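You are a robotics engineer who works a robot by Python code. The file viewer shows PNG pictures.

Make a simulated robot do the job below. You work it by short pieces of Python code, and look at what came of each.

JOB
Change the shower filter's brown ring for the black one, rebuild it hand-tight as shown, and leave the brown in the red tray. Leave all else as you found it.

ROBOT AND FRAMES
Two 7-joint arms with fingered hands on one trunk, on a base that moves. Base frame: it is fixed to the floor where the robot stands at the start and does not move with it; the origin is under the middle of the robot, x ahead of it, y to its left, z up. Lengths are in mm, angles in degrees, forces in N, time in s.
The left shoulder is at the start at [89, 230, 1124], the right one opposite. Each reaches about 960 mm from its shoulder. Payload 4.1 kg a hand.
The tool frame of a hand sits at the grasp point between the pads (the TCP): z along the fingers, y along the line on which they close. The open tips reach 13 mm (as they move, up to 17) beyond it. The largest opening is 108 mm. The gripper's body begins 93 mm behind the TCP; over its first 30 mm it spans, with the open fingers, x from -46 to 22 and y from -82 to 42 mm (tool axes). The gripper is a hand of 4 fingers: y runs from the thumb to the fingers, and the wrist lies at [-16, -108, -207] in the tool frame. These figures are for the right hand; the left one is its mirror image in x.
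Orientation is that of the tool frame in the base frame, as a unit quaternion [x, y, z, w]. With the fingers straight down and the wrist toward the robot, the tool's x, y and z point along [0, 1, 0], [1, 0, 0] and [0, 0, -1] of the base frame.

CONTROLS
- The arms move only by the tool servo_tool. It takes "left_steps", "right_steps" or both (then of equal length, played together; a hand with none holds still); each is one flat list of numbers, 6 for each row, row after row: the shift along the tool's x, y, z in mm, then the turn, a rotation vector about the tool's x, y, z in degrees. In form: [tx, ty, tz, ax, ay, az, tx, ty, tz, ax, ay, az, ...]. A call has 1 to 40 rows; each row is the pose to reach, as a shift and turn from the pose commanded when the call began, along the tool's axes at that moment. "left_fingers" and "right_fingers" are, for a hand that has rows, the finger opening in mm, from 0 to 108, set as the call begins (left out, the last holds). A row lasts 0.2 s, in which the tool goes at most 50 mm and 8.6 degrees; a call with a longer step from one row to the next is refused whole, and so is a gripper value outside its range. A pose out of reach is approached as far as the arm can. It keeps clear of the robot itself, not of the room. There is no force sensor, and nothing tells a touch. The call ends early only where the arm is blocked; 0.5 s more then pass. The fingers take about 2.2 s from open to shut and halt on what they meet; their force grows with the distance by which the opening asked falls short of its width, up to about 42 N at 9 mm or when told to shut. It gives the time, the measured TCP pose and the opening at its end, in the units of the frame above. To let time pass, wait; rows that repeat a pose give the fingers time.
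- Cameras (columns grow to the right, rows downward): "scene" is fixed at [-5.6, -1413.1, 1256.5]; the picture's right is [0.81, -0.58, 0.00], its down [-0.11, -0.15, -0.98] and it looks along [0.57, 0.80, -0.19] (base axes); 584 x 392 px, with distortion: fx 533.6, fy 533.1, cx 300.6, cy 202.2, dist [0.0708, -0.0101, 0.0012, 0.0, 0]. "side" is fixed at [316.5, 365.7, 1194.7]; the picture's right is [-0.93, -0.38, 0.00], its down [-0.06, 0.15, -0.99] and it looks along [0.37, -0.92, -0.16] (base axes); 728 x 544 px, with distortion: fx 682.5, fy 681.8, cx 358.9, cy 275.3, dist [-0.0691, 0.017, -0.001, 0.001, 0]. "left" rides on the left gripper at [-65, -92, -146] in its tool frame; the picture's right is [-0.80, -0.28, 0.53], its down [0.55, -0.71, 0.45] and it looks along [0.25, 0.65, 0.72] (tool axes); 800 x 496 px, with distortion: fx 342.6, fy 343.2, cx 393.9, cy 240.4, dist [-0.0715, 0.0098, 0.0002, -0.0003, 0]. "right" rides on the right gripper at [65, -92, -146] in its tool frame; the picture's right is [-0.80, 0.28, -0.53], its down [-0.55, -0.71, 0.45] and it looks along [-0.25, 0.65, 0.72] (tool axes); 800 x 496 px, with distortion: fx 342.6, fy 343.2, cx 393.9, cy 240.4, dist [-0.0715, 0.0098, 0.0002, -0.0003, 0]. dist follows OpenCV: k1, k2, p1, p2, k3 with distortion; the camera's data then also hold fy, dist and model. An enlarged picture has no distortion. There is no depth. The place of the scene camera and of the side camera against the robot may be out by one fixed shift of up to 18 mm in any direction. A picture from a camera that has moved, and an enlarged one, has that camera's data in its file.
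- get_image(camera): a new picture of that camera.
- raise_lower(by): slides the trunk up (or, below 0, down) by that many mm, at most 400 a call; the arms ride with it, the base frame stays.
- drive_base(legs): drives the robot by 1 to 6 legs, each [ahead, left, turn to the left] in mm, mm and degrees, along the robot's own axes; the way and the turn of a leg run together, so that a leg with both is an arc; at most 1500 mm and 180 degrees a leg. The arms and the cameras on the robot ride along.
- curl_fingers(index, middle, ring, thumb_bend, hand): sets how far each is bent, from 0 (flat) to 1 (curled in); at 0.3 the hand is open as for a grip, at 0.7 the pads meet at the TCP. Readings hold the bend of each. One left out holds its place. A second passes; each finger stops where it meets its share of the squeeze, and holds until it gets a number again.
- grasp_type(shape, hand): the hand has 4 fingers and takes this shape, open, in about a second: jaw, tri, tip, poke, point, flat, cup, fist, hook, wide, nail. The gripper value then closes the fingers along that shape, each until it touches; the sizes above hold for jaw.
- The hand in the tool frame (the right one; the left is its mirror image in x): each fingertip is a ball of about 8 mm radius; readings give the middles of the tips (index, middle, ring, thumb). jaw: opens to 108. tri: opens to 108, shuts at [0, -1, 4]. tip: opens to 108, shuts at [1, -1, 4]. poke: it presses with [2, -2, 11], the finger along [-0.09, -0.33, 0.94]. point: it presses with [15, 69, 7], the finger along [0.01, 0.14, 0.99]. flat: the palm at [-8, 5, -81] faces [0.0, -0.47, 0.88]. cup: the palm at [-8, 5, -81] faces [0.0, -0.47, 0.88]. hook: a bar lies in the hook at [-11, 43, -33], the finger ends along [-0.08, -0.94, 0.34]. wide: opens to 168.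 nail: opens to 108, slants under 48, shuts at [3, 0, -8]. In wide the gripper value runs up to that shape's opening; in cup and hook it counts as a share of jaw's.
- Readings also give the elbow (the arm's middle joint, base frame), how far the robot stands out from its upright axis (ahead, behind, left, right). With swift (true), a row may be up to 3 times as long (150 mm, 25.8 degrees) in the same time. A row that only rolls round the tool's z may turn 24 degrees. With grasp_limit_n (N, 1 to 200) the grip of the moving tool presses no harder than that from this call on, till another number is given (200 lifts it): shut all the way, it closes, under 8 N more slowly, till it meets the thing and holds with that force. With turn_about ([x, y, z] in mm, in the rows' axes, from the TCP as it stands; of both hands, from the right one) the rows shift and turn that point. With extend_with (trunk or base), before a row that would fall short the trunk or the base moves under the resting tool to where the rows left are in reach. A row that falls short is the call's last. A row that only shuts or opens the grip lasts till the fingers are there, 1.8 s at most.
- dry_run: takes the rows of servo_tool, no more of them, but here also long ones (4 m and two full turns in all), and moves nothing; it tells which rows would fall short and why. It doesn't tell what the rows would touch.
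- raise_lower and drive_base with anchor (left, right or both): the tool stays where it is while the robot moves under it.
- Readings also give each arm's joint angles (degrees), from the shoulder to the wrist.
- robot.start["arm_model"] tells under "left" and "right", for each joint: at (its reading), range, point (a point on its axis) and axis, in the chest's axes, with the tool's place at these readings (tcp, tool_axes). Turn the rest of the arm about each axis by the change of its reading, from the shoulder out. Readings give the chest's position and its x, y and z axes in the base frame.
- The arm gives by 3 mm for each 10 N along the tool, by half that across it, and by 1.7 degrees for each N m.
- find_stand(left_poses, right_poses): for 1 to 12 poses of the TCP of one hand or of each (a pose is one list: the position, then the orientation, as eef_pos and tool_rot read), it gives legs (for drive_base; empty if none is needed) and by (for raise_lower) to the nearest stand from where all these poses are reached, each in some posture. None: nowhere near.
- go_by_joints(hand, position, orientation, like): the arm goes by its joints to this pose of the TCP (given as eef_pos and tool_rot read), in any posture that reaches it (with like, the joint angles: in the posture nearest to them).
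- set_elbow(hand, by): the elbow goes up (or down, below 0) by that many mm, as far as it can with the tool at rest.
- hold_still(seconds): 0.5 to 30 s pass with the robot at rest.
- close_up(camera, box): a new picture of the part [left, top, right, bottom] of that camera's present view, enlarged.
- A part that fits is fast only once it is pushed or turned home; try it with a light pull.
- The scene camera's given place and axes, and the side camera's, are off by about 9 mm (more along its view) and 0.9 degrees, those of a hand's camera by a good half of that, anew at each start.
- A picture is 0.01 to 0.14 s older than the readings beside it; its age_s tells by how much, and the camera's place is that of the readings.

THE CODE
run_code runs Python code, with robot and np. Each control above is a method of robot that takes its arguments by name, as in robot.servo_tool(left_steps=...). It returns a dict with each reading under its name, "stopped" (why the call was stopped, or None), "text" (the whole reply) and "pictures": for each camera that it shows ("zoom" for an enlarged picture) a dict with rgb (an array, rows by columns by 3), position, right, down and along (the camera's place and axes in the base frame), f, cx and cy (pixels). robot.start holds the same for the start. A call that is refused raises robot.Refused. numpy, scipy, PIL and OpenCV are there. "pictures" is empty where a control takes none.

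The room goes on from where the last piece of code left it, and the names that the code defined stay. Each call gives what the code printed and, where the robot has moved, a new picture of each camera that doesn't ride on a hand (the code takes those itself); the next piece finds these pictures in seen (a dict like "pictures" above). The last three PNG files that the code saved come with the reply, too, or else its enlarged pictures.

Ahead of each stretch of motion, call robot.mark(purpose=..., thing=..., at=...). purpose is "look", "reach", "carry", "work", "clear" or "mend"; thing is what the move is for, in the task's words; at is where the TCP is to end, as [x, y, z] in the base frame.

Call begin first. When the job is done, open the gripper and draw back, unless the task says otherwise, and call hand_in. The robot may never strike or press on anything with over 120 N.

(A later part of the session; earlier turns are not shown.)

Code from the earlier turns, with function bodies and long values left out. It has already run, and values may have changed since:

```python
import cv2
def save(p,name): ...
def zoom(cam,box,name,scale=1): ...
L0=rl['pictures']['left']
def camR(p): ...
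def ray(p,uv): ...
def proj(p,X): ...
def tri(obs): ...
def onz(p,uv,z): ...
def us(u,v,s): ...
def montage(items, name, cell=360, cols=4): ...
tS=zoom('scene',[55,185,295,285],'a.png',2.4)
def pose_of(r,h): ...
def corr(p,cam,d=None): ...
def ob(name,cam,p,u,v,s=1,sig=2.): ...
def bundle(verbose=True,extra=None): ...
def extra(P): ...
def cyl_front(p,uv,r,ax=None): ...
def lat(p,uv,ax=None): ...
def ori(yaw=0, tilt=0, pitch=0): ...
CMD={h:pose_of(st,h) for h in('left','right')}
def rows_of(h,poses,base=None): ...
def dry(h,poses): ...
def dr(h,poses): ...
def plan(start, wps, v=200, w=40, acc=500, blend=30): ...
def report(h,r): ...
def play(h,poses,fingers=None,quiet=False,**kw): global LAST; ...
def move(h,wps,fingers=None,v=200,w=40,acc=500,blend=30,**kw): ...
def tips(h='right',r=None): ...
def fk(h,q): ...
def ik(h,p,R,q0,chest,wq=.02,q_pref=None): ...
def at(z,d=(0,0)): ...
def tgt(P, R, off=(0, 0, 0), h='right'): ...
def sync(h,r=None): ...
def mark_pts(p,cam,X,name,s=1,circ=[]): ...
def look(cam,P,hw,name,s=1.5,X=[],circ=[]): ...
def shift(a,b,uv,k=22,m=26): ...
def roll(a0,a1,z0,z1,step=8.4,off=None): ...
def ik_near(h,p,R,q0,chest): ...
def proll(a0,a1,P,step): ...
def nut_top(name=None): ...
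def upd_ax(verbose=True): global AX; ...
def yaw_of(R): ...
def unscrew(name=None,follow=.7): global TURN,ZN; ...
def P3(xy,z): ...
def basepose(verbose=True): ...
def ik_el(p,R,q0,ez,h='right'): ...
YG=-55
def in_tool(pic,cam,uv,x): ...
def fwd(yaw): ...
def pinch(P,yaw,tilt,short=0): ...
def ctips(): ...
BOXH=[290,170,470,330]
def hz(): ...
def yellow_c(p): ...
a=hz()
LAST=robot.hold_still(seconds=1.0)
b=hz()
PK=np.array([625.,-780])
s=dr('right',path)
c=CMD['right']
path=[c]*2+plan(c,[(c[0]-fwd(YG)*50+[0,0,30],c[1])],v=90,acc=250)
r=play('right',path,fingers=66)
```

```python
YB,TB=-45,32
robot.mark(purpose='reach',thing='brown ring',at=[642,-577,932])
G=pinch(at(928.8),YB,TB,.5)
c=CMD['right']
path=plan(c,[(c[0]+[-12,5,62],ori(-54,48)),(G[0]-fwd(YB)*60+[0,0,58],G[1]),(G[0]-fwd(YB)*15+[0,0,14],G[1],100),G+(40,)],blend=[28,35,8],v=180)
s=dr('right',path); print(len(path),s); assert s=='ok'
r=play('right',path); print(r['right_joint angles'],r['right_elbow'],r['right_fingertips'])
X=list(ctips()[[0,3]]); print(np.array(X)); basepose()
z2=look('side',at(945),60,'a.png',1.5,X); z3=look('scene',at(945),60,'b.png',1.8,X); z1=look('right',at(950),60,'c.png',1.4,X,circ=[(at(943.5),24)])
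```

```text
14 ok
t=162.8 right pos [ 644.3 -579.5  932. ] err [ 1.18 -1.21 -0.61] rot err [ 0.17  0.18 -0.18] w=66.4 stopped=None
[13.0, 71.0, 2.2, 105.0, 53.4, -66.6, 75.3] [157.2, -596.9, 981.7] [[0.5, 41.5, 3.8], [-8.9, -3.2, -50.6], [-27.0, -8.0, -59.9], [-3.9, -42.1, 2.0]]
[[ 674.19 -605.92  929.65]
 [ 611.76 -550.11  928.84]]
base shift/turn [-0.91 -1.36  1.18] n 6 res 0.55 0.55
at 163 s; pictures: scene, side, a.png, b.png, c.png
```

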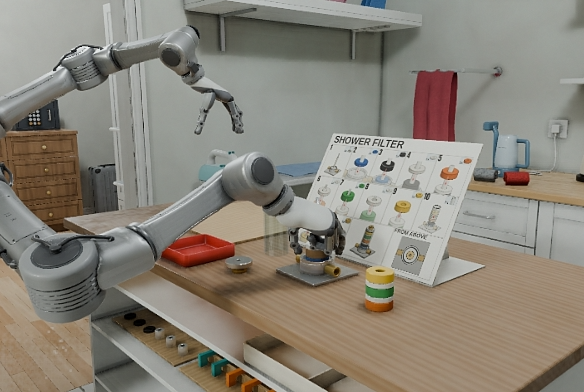

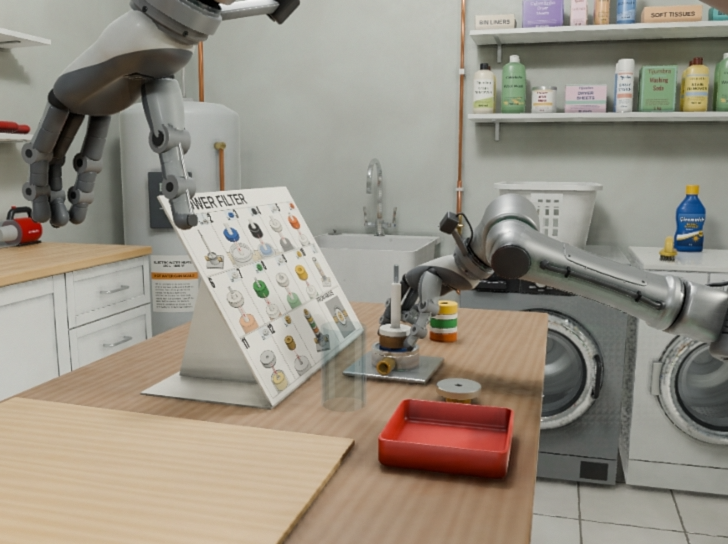

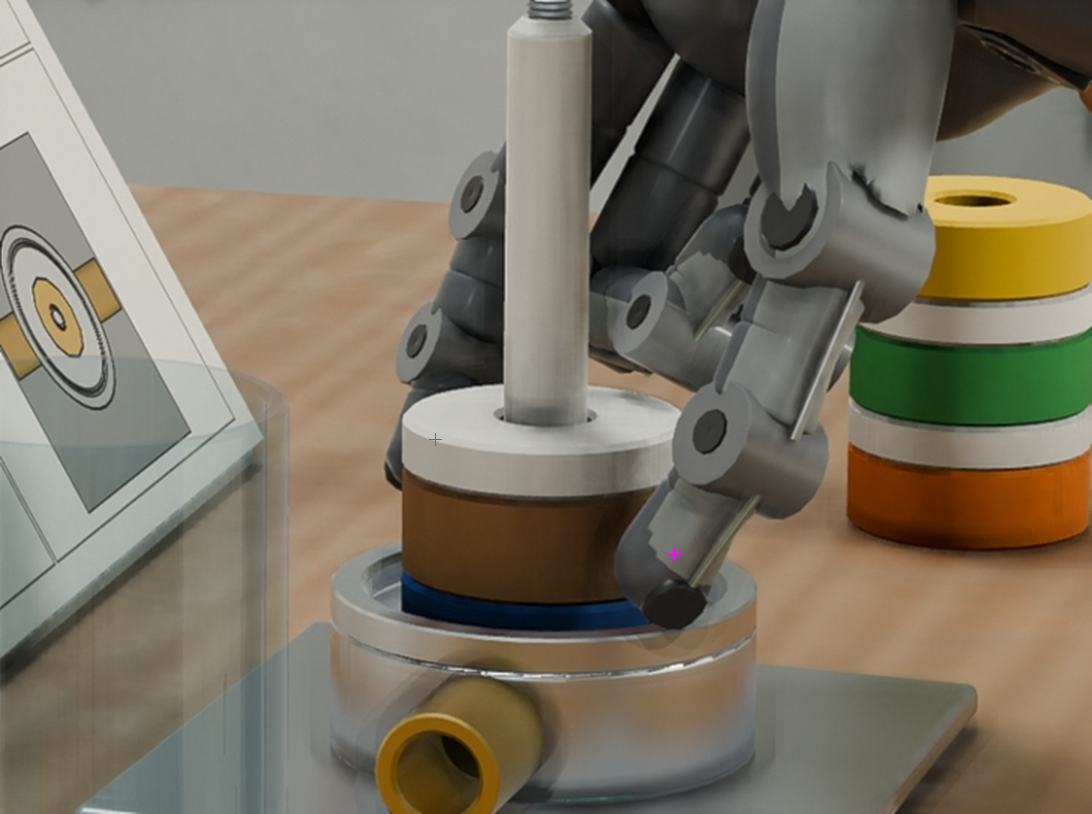

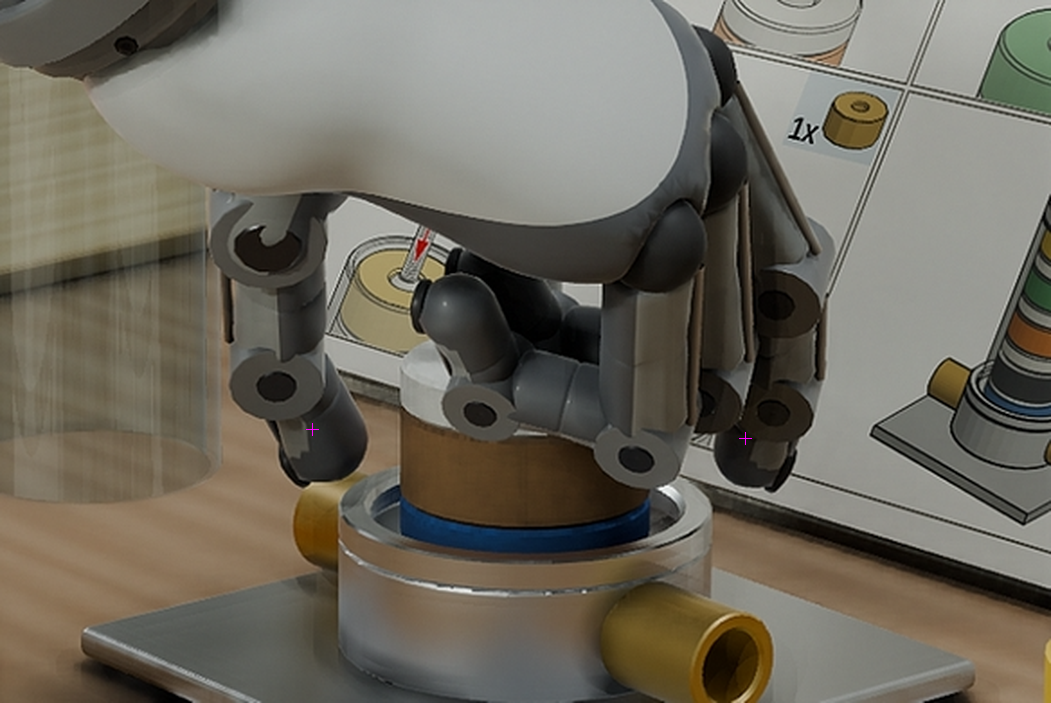

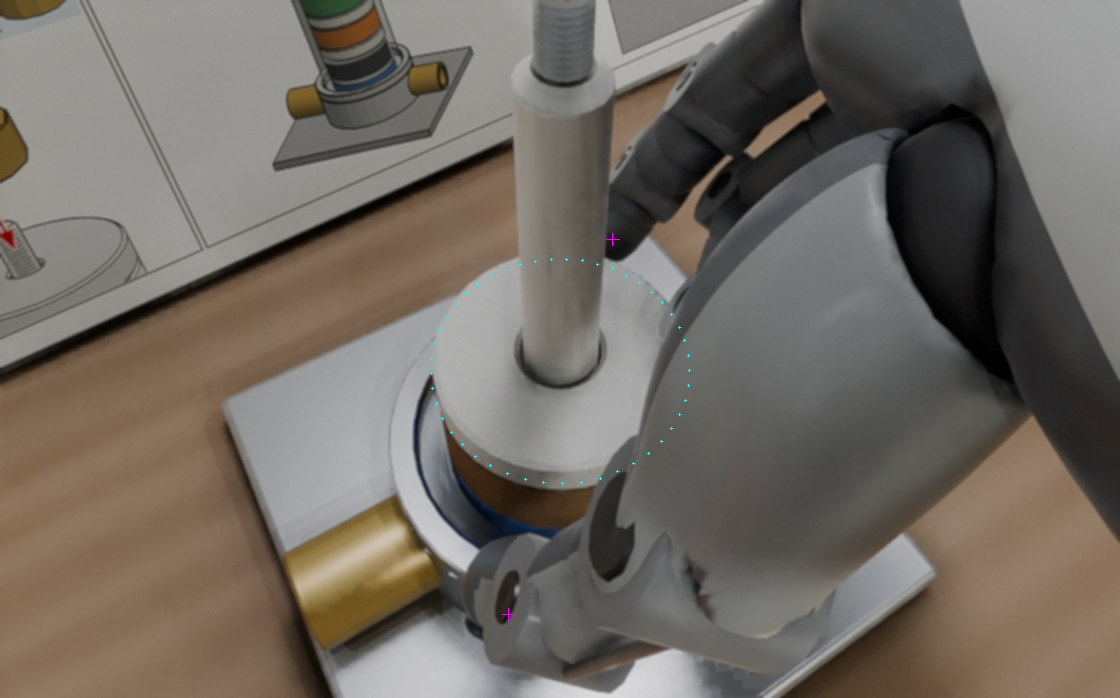

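```python
r=play('right',[G],fingers=20,grasp_limit_n=14); print(r['right_fingertips'])
robot.mark(purpose='carry',thing='brown ring',at=[490,-306,895])
r=move('right',[(G[0]+[0,0,12],G[1],25),(G[0]+[0,0,100],G[1],70)],acc=200,blend=4); print(r['right_fingertips']); basepose()
z2=look('side',at(985),90,'a.png',1.5); z3=look('scene',at(985),90,'b.png',1.8); z1=look('right',at(1040),50,'c.png',1.4)
```

```text
t=164.3 right pos [ 644.2 -579.   931.8] err [ 1.08 -0.71 -0.81] rot err [ 0.17  0.18 -0.18] w=41.3 stopped=None
[[1.1, 23.9, 3.7], [-8.0, -4.1, -56.3], [-26.5, -7.5, -65.8], [-2.3, -32.0, 3.0]]
t=167.0 right pos [ 644.7 -579.1 1033.5] err [ 1.58 -0.81  0.89] rot err [ 0.17  0.18 -0.18] w=39.6 stopped=None
[[0.3, 24.5, 4.1], [-9.2, -1.8, -64.2], [-26.3, -3.9, -70.8], [-2.3, -32.0, 3.0]]
base shift/turn [-0.97 -1.27  1.21] n 6 res 0.39 0.39
at 167 s; pictures: scene, side, a.png, b.png, c.png
```

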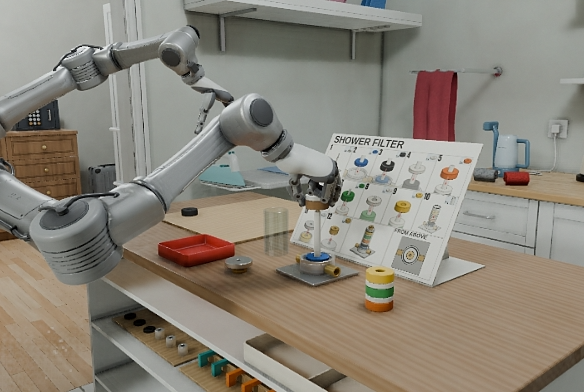

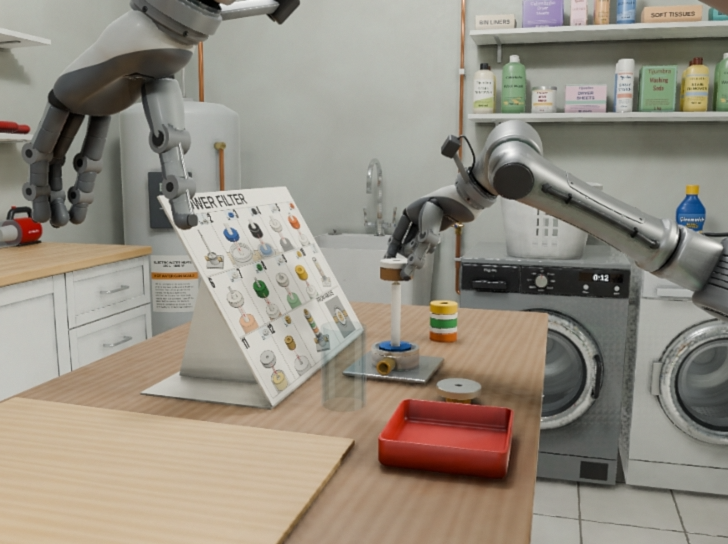

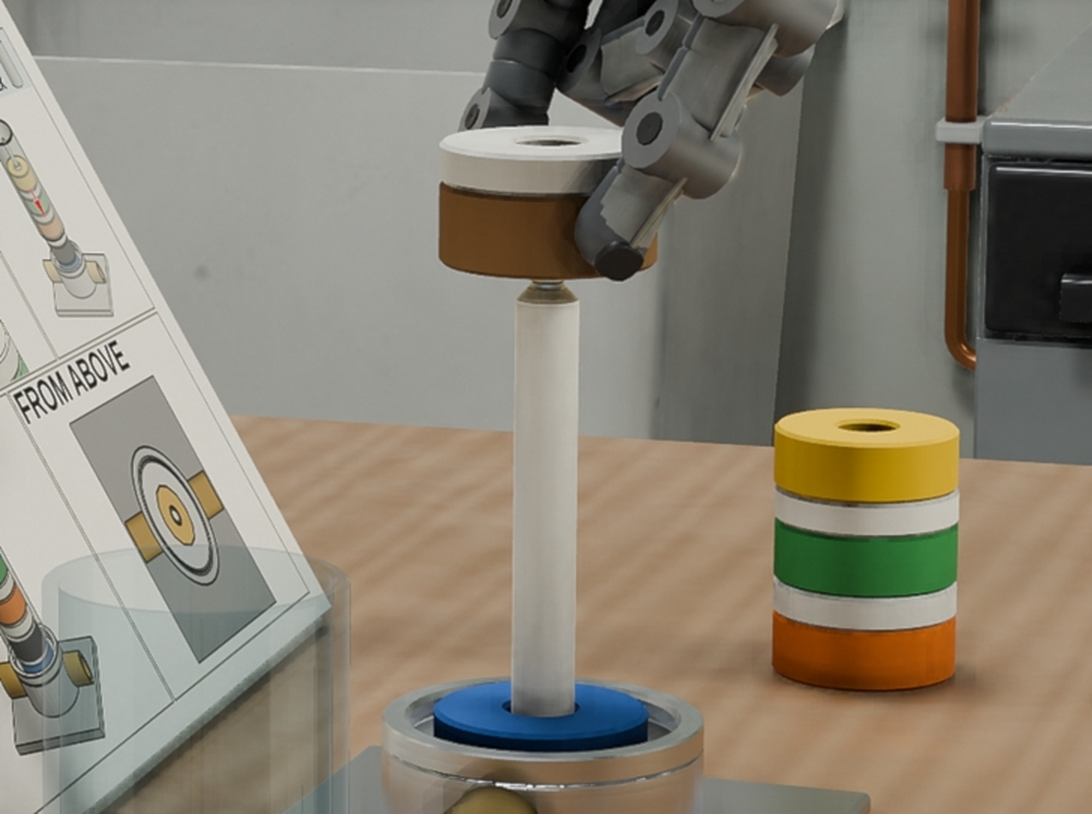

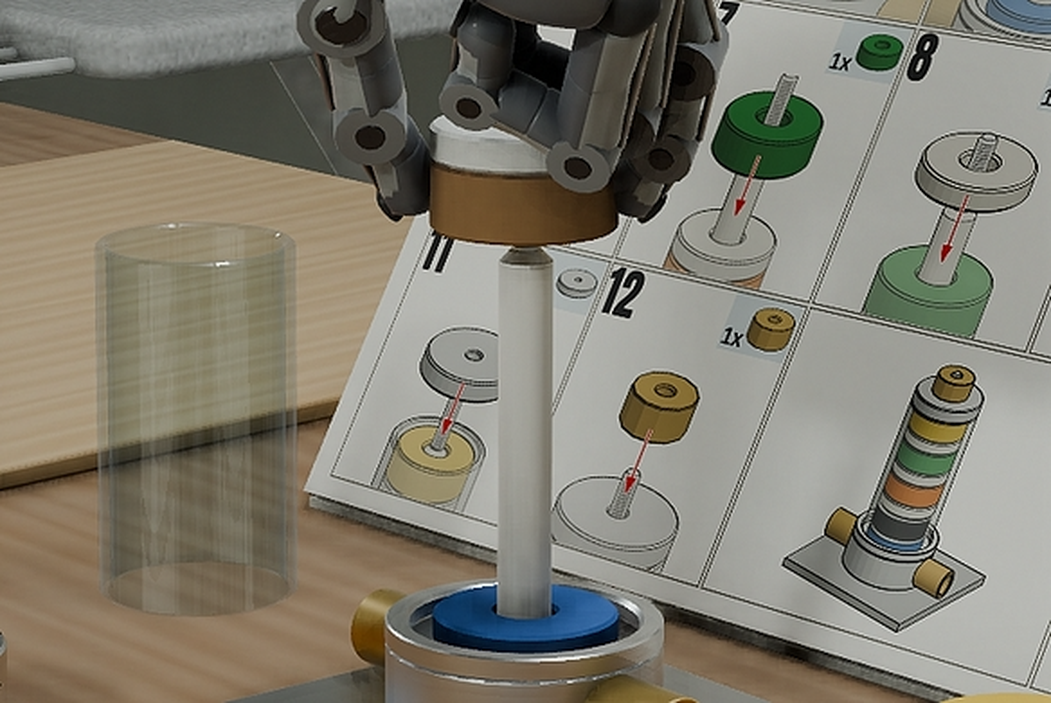

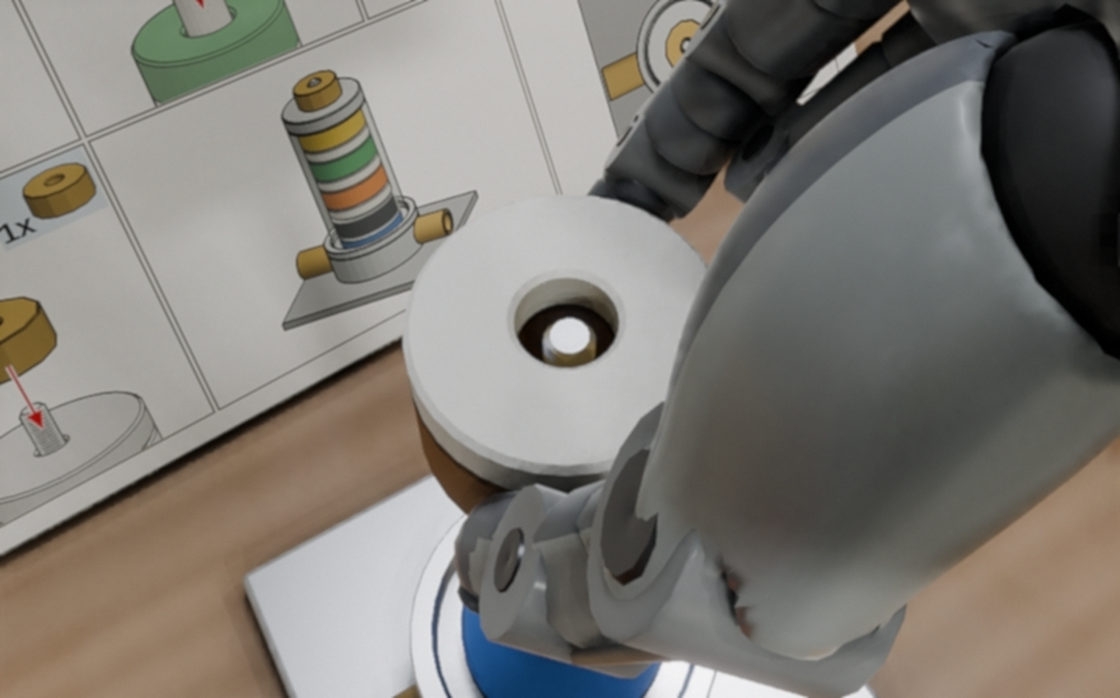

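```python
def play2(pr,pl,**kw):
    global LAST
    n=max(len(pr),len(pl)); pr=pr+[pr[-1]]*(n-len(pr)); pl=pl+[pl[-1]]*(n-len(pl))
    r=robot.servo_tool(right_steps=rows_of('right',pr),left_steps=rows_of('left',pl),**kw); LAST=r
    CMD['right']=pr[-1]; CMD['left']=pl[-1]
    if r['stopped'] or 'short' in r['text']: print('!!',r['text']); raise RuntimeError('stopped')
    report('right',r); report('left',r); return r
YT=8; PT=np.array([491.5,-321.4])+fwd(7)[:2]*13
path=plan(CMD['right'],[pinch(at(1074),YB,TB,.5)+(70,),pinch([555,-450,1055],-18,TB,.5),pinch(P3(PT,975),YT,TB,.5),pinch(P3(PT,905),YT,TB,.5)+(120,),pinch(P3(PT,892.8),YT,TB,.5)+(30,)],blend=[14,60,35,4],v=170,acc=300)
s=dr('right',path); print(len(path),s)
pl=plan(CMD['left'],[(CMD['left'][0]+[-50,50,140],CMD['left'][1])],v=100,acc=200); sl=dr('left',pl); print(len(pl),sl)
assert s=='ok' and sl=='ok'
r=play2(path,pl); print(r['right_joint angles'],r['right_elbow'])
z2=look('side',P3(PT,905),60,'a.png',1.5,circ=[(P3(PT,907.5),24)]); z3=look('scene',P3(PT,905),60,'b.png',1.8,circ=[(P3(PT,907.5),24)]); z1=look('right',P3(PT,905),70,'c.png',1.4,circ=[(P3(PT,907.5),24)])
```

```text
20 ok
11 ok
t=172.2 right pos [ 490.8 -309.7  898.1] err [-0.33  0.22  1.49] rot err [-0.18  0.21 -0.26] w=39.7 stopped=None
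t=172.2 left pos [ 637.9  -11.6 1285.9] err [-1.2  0.9  0. ] rot err [0.08 0.08 0.  ] w=107.5 stopped=None
[3.0, 63.0, 8.0, 136.9, 77.4, -69.5, 46.9] [117.2, -582.2, 924.2]
at 172 s; pictures: scene, side, a.png, b.png, c.png
```

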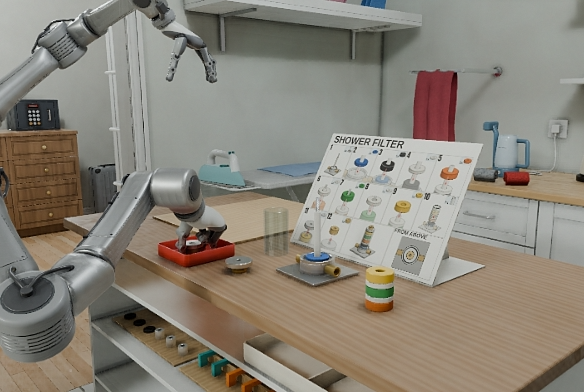

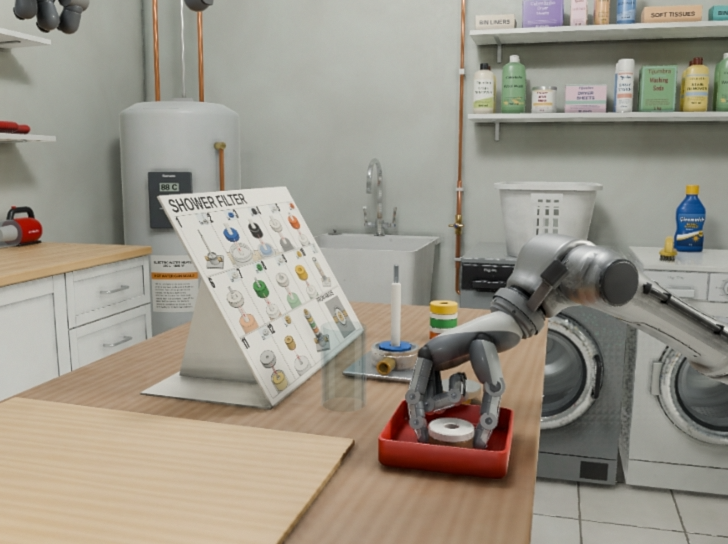

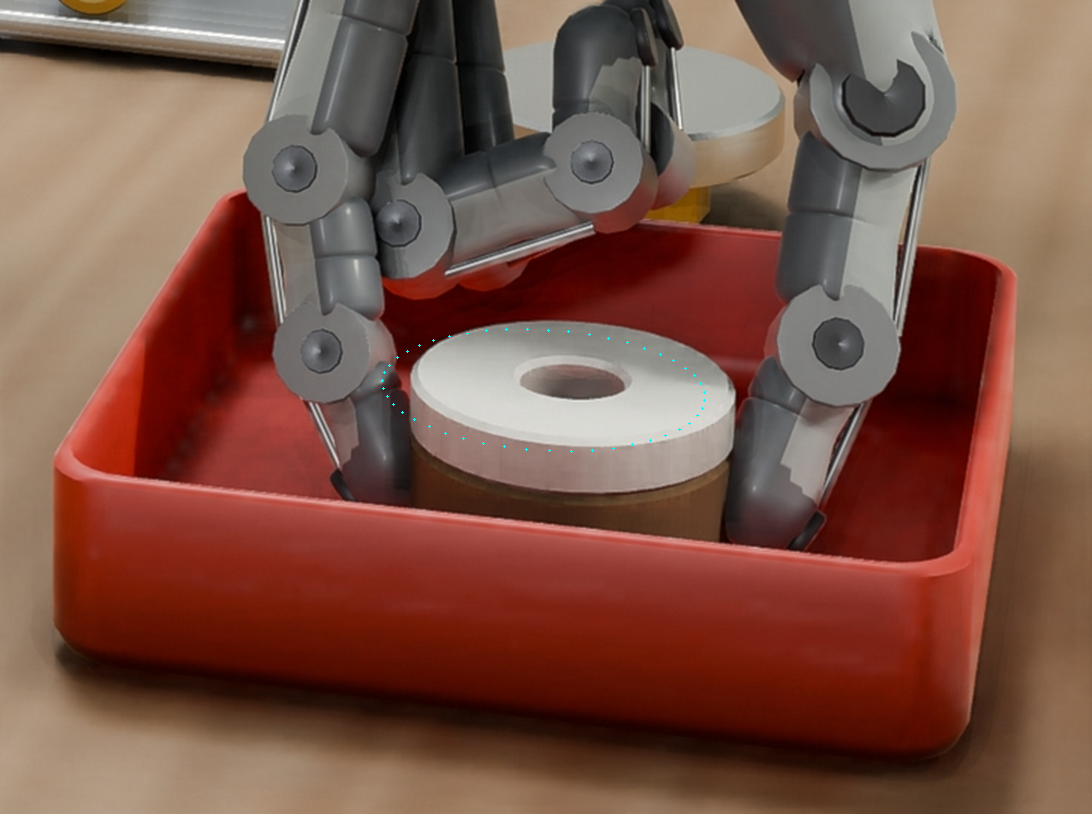

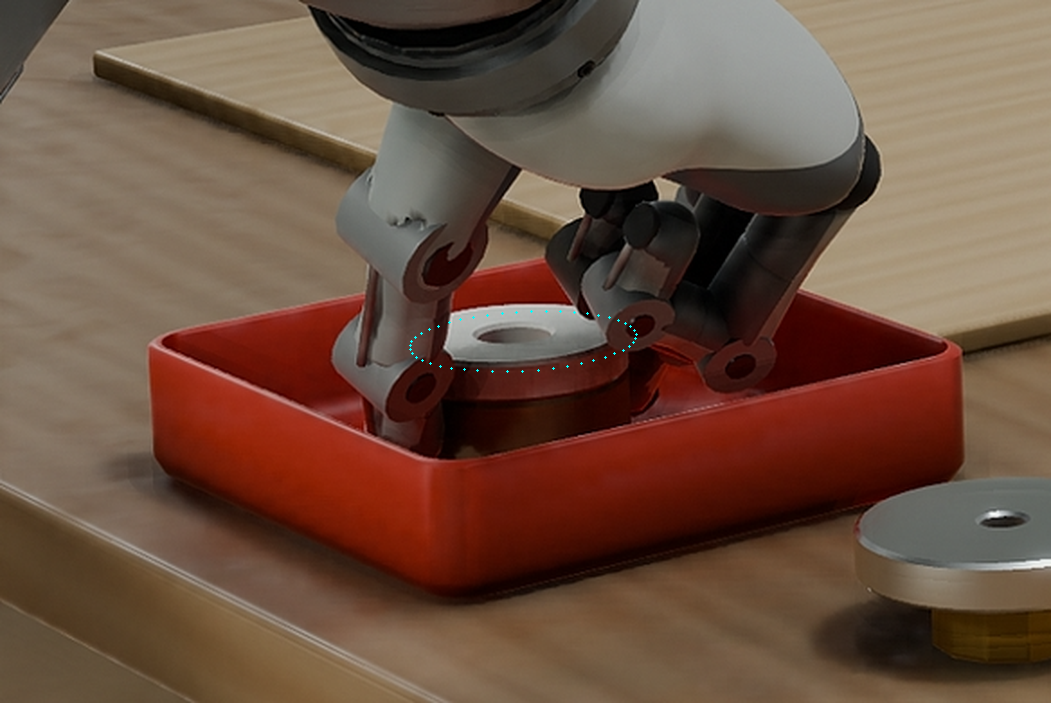

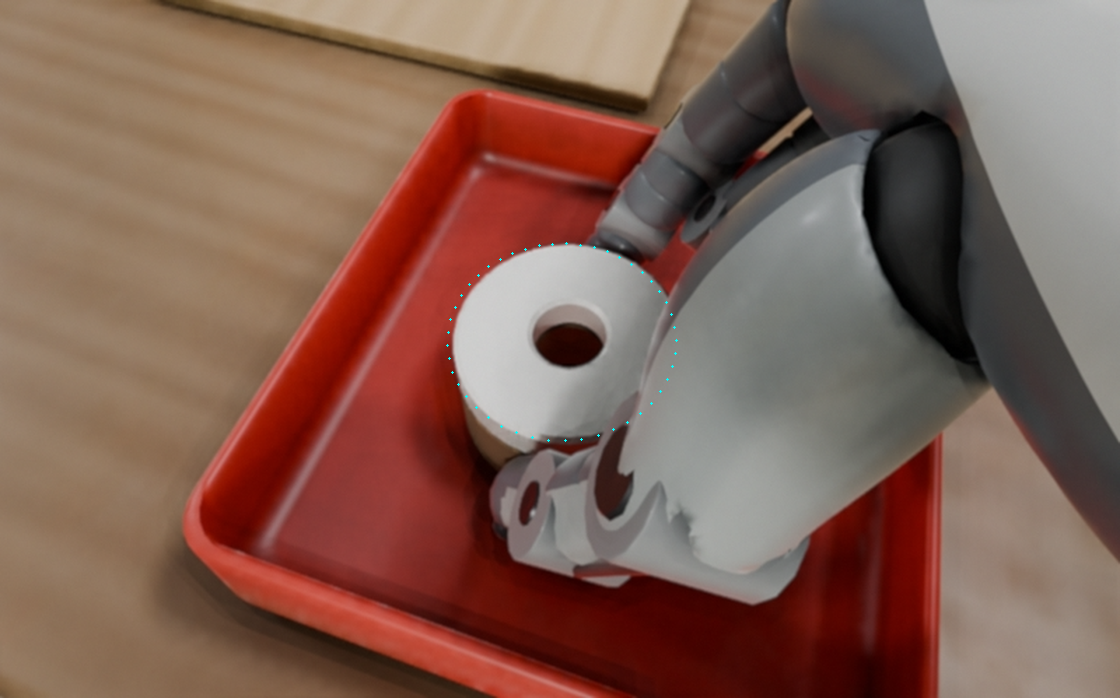

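```python
play('right',[pinch(P3(PT,891.6),YT,TB,.5)],quiet=True)
robot.mark(purpose='clear',thing='brown ring',at=[491,-310,896])
play('right',[CMD['right']],fingers=62,quiet=True)
robot.mark(purpose='reach',thing='white spacer',at=[491,-310,909])
r=move('right',[pinch(P3(PT,906),YT,TB,.0)],v=50); print(r['right_fingertips'])
X=list(ctips()[[0,3]]); print(np.array(X))
z2=look('side',P3(PT,905),45,'a.png',1.5,X,circ=[(P3(PT,907.5),24)]); z3=look('scene',P3(PT,905),45,'b.png',1.8,X,circ=[(P3(PT,907.5),24)]); z1=look('right',P3(PT,905),50,'c.png',1.4,X,circ=[(P3(PT,907.5),24)])
```

```text
t=175.9 right pos [ 491.4 -310.   910.4] err [ 0.34 -0.57  0.59] rot err [-0.16  0.19 -0.18] w=65.1 stopped=None
[[0.4, 38.8, 5.2], [-9.2, -3.6, -50.4], [-26.4, -8.7, -60.4], [-3.9, -39.3, 2.8]]
[[ 529.05 -300.96  905.61]
 [ 452.39 -316.7   905.36]]
at 176 s; pictures: scene, side, a.png, b.png, c.png
```

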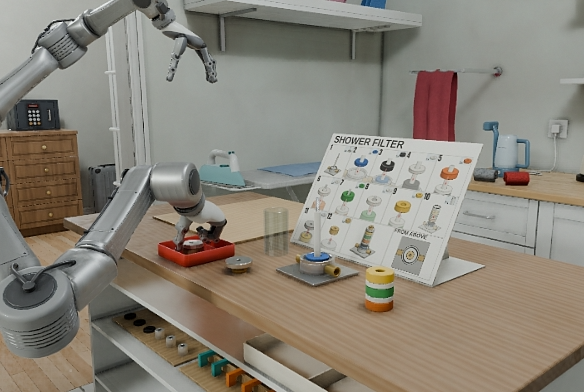

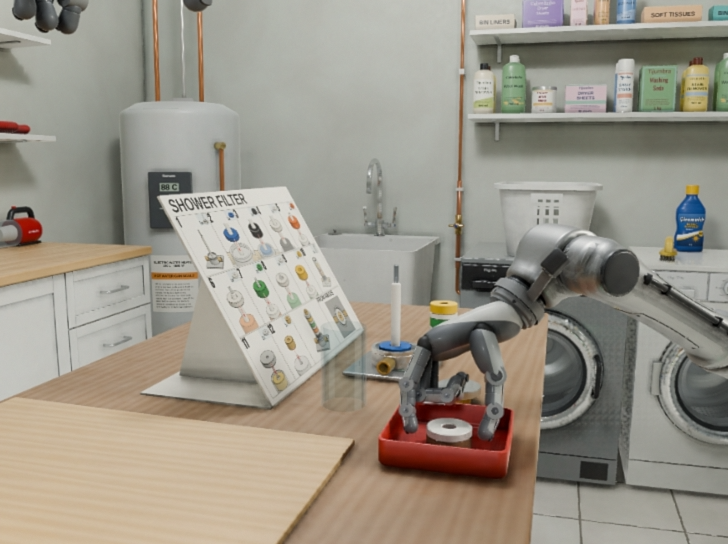

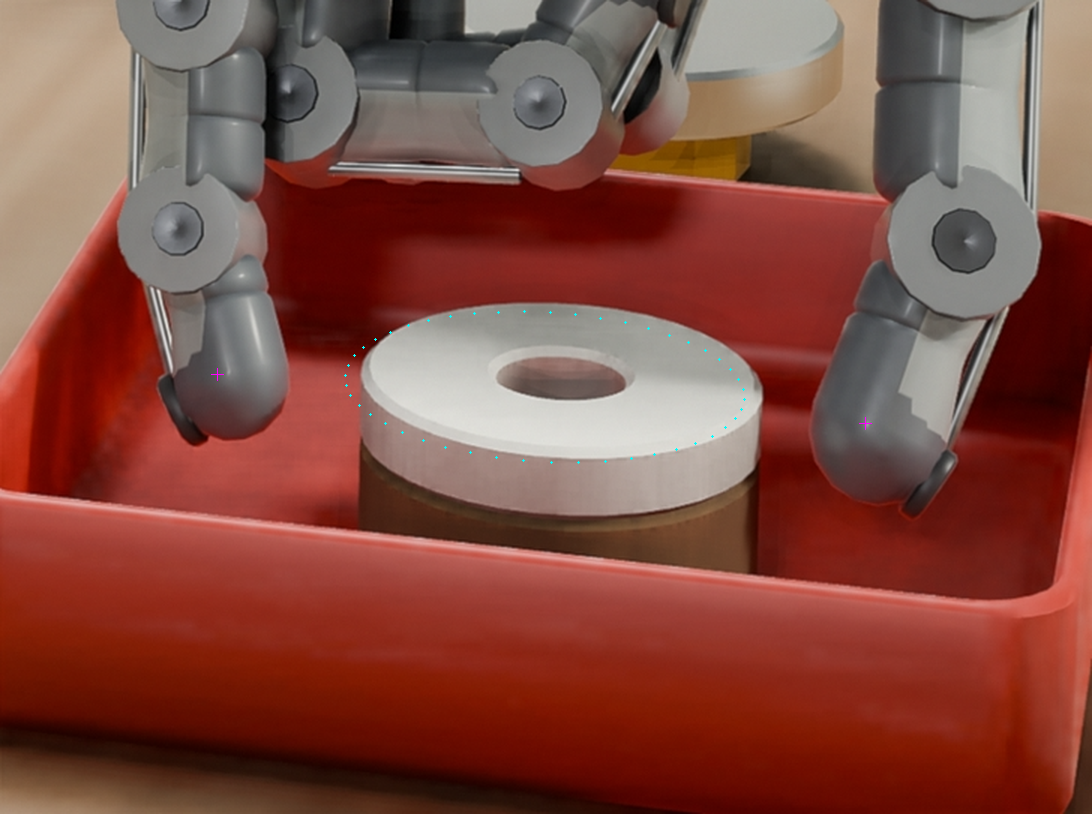

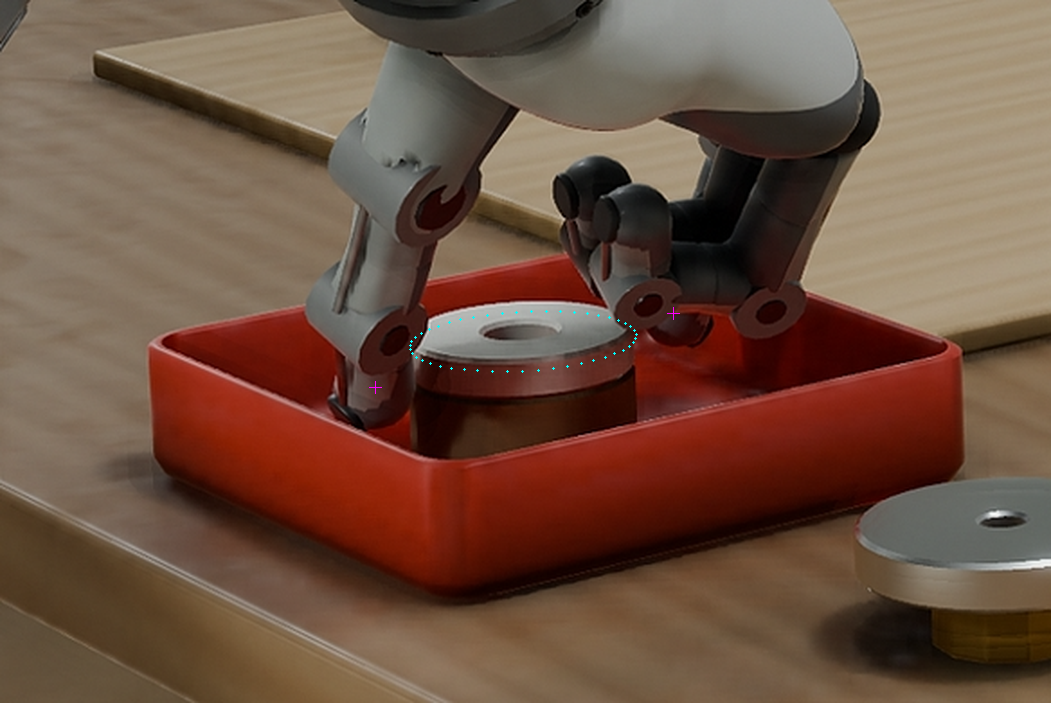

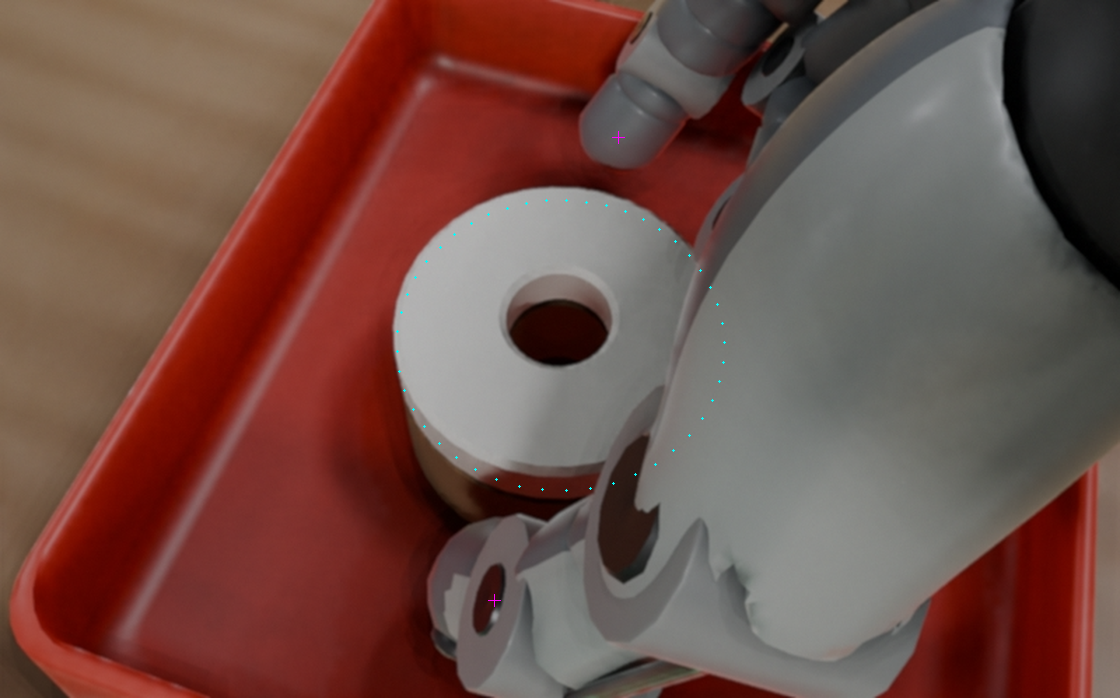

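```python
c=CMD['right']
r=play('right',[(c[0]+[.5,0,-.2],c[1])],fingers=20,grasp_limit_n=8); print(r['right_fingertips'])
robot.mark(purpose='carry',thing='white spacer',at=[641,53,912])
c=CMD['right']; W1Z=c[0][2]
r=move('right',[(c[0]+[0,0,25],c[1])],v=50,acc=200); print(r['right_fingertips'])
z2=look('side',P3(PT,915),45,'a.png',1.5); z3=look('scene',P3(PT,915),45,'b.png',1.8)
```

```text
t=177.4 right pos [ 491.6 -310.   910.3] err [ 0.04 -0.57  0.69] rot err [-0.16  0.19 -0.18] w=40.1 stopped=None
[[0.8, 26.8, 5.9], [-8.0, -3.9, -58.2], [-27.4, -7.3, -66.7], [-2.8, -32.8, 3.3]]
t=178.7 right pos [ 491.4 -310.6  935.9] err [-0.16 -1.17  1.29] rot err [-0.17  0.06 -0.3 ] w=40.0 stopped=None
[[0.8, 26.8, 5.9], [-9.2, -3.3, -63.1], [-27.4, -3.7, -71.4], [-2.8, -32.8, 3.3]]
at 179 s; pictures: scene, side, a.png, b.png
```

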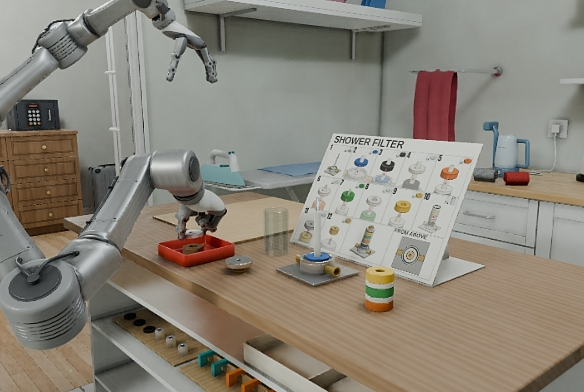

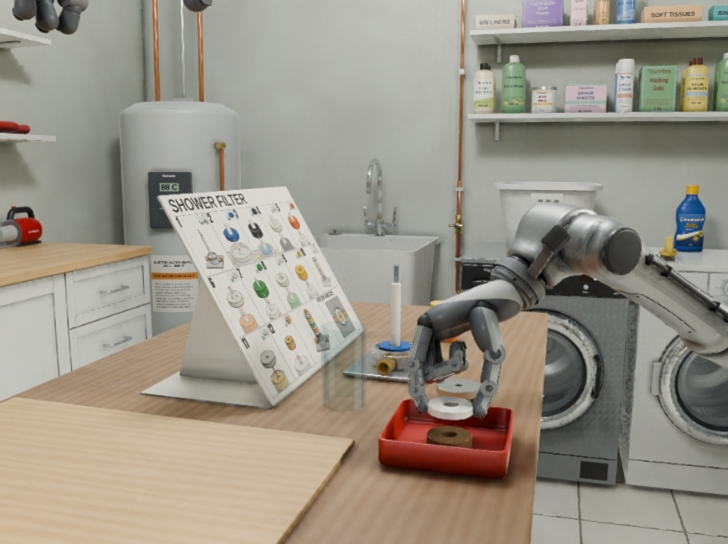

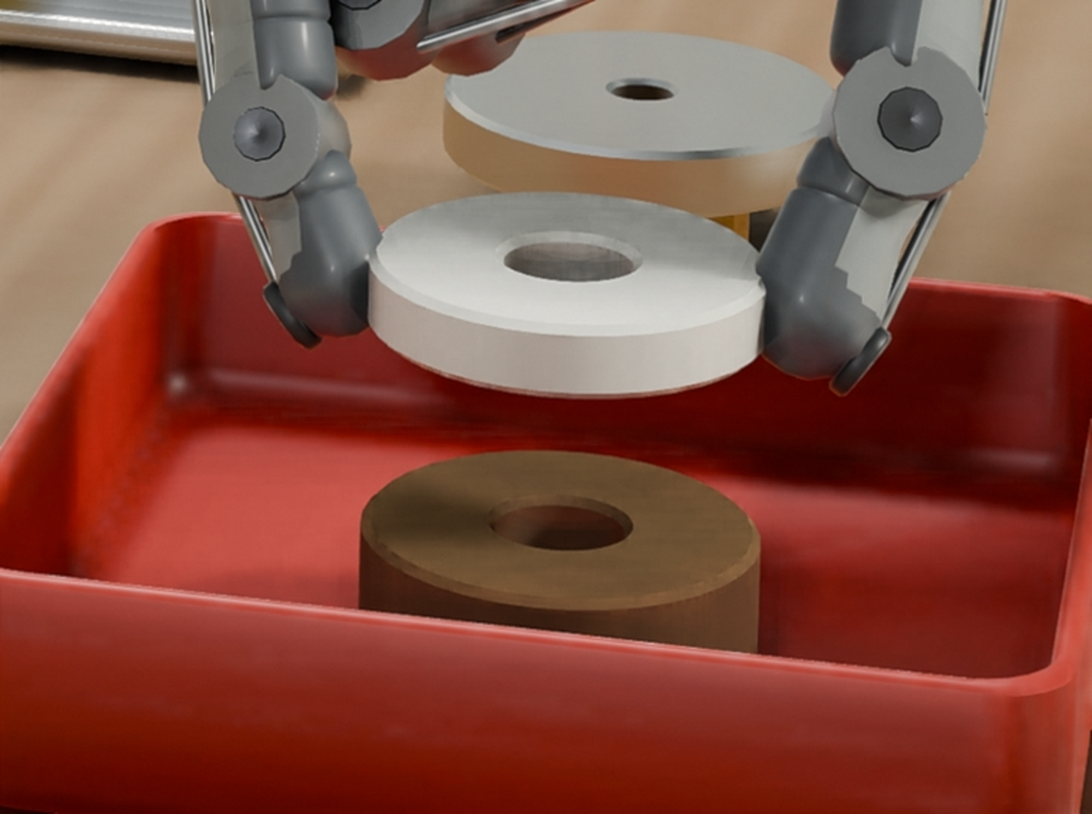

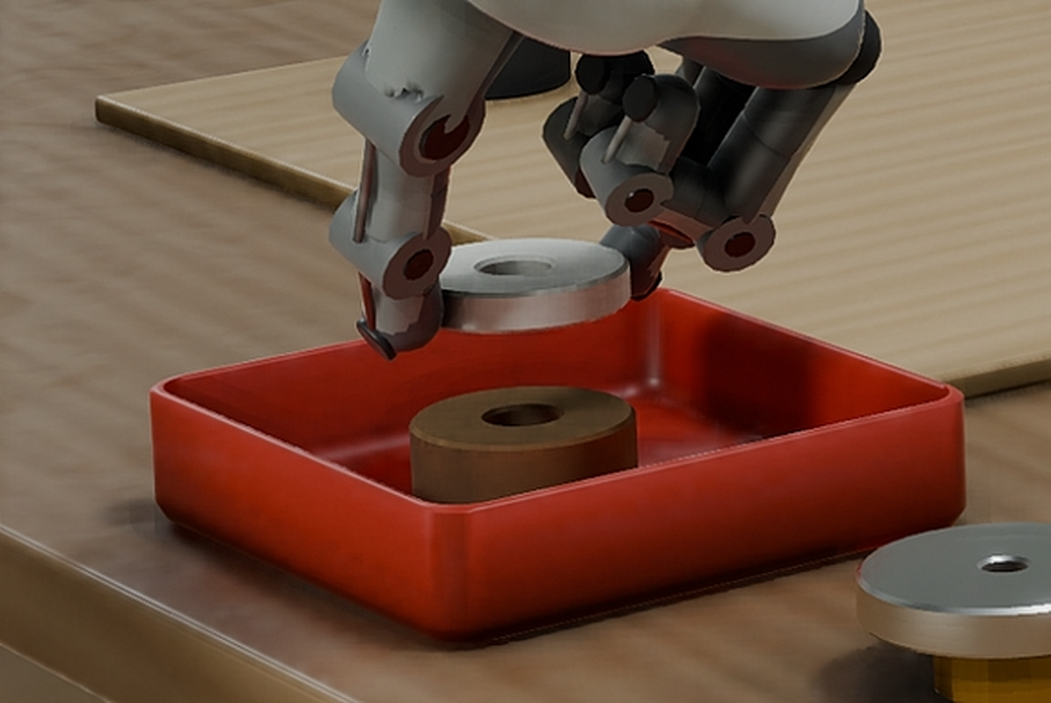

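```python
PB=onz(corr(tS,'scene'),us(778,316,2.4),902.1)[:2]; print(PB, onz(corr(L0,'left'),(442,474),902.1))
ch=np.array(LAST['chest position']); qn=np.array(LAST['right_joint angles'])
YK=25
path=plan(CMD['right'],[pinch(P3(PT+[5,15],965),YT,TB),pinch(P3(PB-fwd(YK)[:2]*55,945),YK,TB),pinch(P3(PB,900),YK,TB)],v=200)
for ez in (None,1050,1100):
    q=qn.copy() if ez is None else ik_el(*CMD['right'],qn,ez)[0]
    out=[]
    for p_,R_ in path:
        q,e=ik_near('right',p_,R_,q,ch); out.append((fk('right',q)[2][3]+ch).round().astype(int).tolist())
    print(ez,out[::2],q.round())
z1=look('right',P3(PB,895),70,'c.png',1.4,circ=[(P3(PB,902.1),24)]); zl=look('left',P3(PB,895),70,'a.png',1.4,circ=[(P3(PB,902.1),24)])
```

```text
[649.97  72.83] [641.23  55.55 902.1 ]
None [[136, -588, 947], [179, -583, 959], [250, -548, 946], [314, -499, 938], [365, -444, 938], [405, -385, 946], [418, -342, 938], [414, -327, 921]] [ 54.  25. -40. 103.  56. -71.  54.]
1050 [[112, -618, 1054], [153, -612, 1052], [235, -579, 1011], [307, -530, 988], [364, -473, 980], [408, -411, 982], [424, -366, 970], [423, -351, 953]] [ 58.  30. -47. 104.  59. -65.  59.]
1100 [[108, -621, 1104], [148, -616, 1086], [232, -585, 1032], [305, -537, 1005], [363, -480, 993], [408, -418, 994], [426, -373, 981], [425, -357, 964]] [ 60.  32. -49. 104.  59. -62.  60.]
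at 179 s; pictures: c.png, a.png
```

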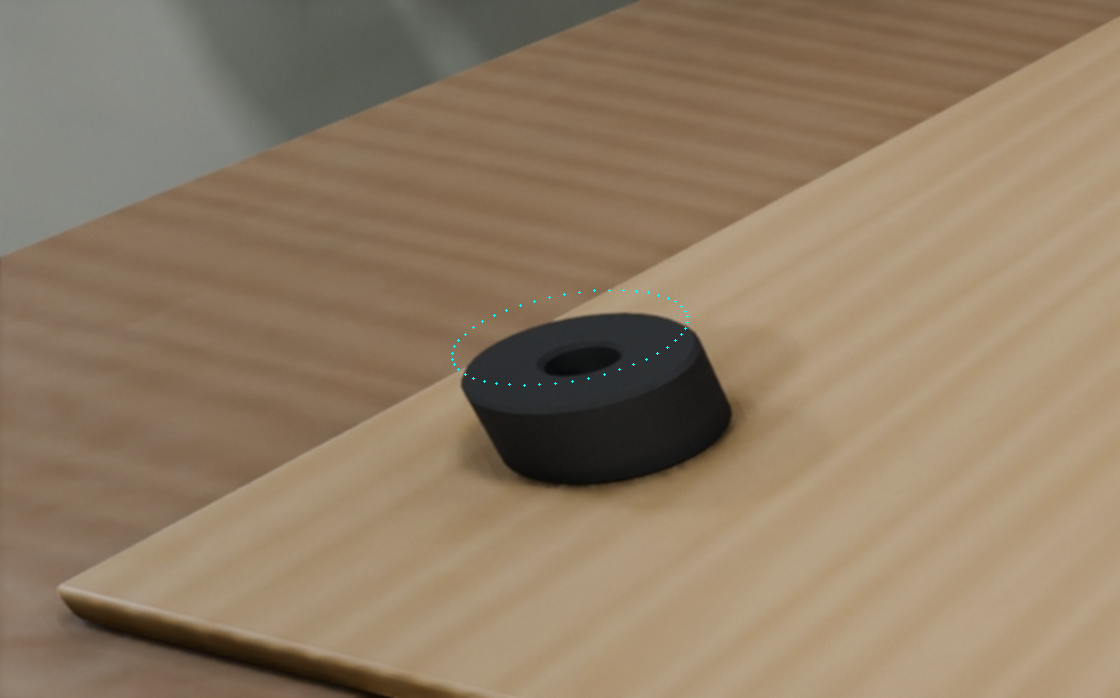

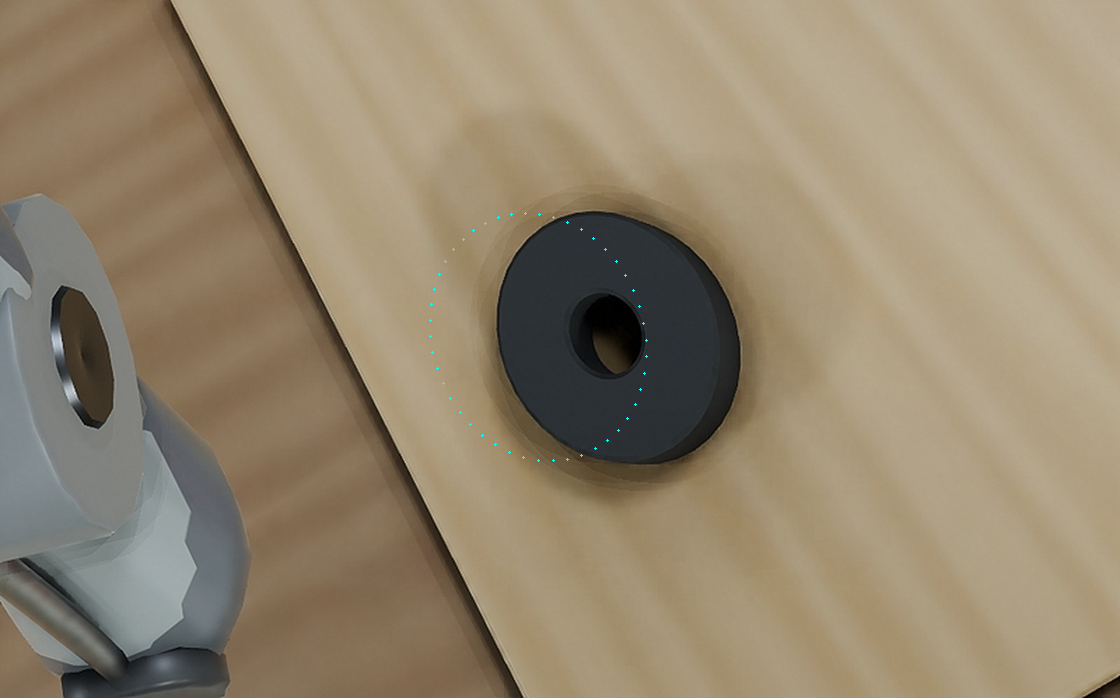

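```python
X,res=tri([(corr(z1,'right'),us(579,359,1.4)),(corr(zl,'left'),us(607,335,1.4)),(corr(tS,'scene'),us(778,316,2.4))]); print(X,res)
print(onz(corr(z1,'right'),us(579,359,1.4),902.1),onz(corr(zl,'left'),us(607,335,1.4),902.1))
PB=X[:2].copy()
mid=pinch([560,-160,965],16,TB)
path=plan(CMD['right'],[pinch(P3(PT+[5,15],960),YT,TB),mid],v=180,acc=350,blend=20)
s=dr('right',path); print(len(path),s); assert s=='ok'
r=play('right',path); print(r['right_joint angles'],r['right_elbow'])
LAST=robot.set_elbow(hand='right',by=float(1120-r['right_elbow'][2])); report('right',LAST); print(LAST['right_joint angles'],LAST['right_elbow'])
q=np.array(LAST['right_joint angles']); out=[]
for p_,R_ in plan(CMD['right'],[pinch(P3(PB-fwd(YK)[:2]*50,945),YK,TB),pinch(P3(PB,895),YK,TB)]):
    q,e=ik_near('right',p_,R_,q,ch); out.append((fk('right',q)[2][3]+ch).round().astype(int).tolist())
print(out)
```

```text
[642.53  58.11 904.57] [2.14 0.97 1.32]
[642.63  62.01 902.1 ] [643.86  58.35 902.1 ]
9 ok
t=181.0 right pos [ 561.6 -160.5  967.9] err [ 0.34  0.26 -0.91] rot err [ 0.07  0.1  -0.08] w=40.0 stopped=None
[38.1, 55.5, -17.4, 131.9, 73.0, -76.6, 60.5] [295.1, -523.1, 952.1]
t=182.5 right pos [ 561.6 -160.7  967.9] err [ 0.34  0.06 -0.91] rot err [ 0.07  0.1  -0.08] w=39.7 stopped=None
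[60.8, 79.9, -54.8, 133.2, 76.6, -44.3, 68.9] [271.5, -574.0, 1120.0]
[[281, -568, 1119], [309, -551, 1107], [343, -524, 1096], [373, -495, 1087], [399, -463, 1082], [418, -433, 1076], [427, -414, 1061], [430, -403, 1044], [431, -399, 1038]]
at 182 s; pictures: scene, side
```

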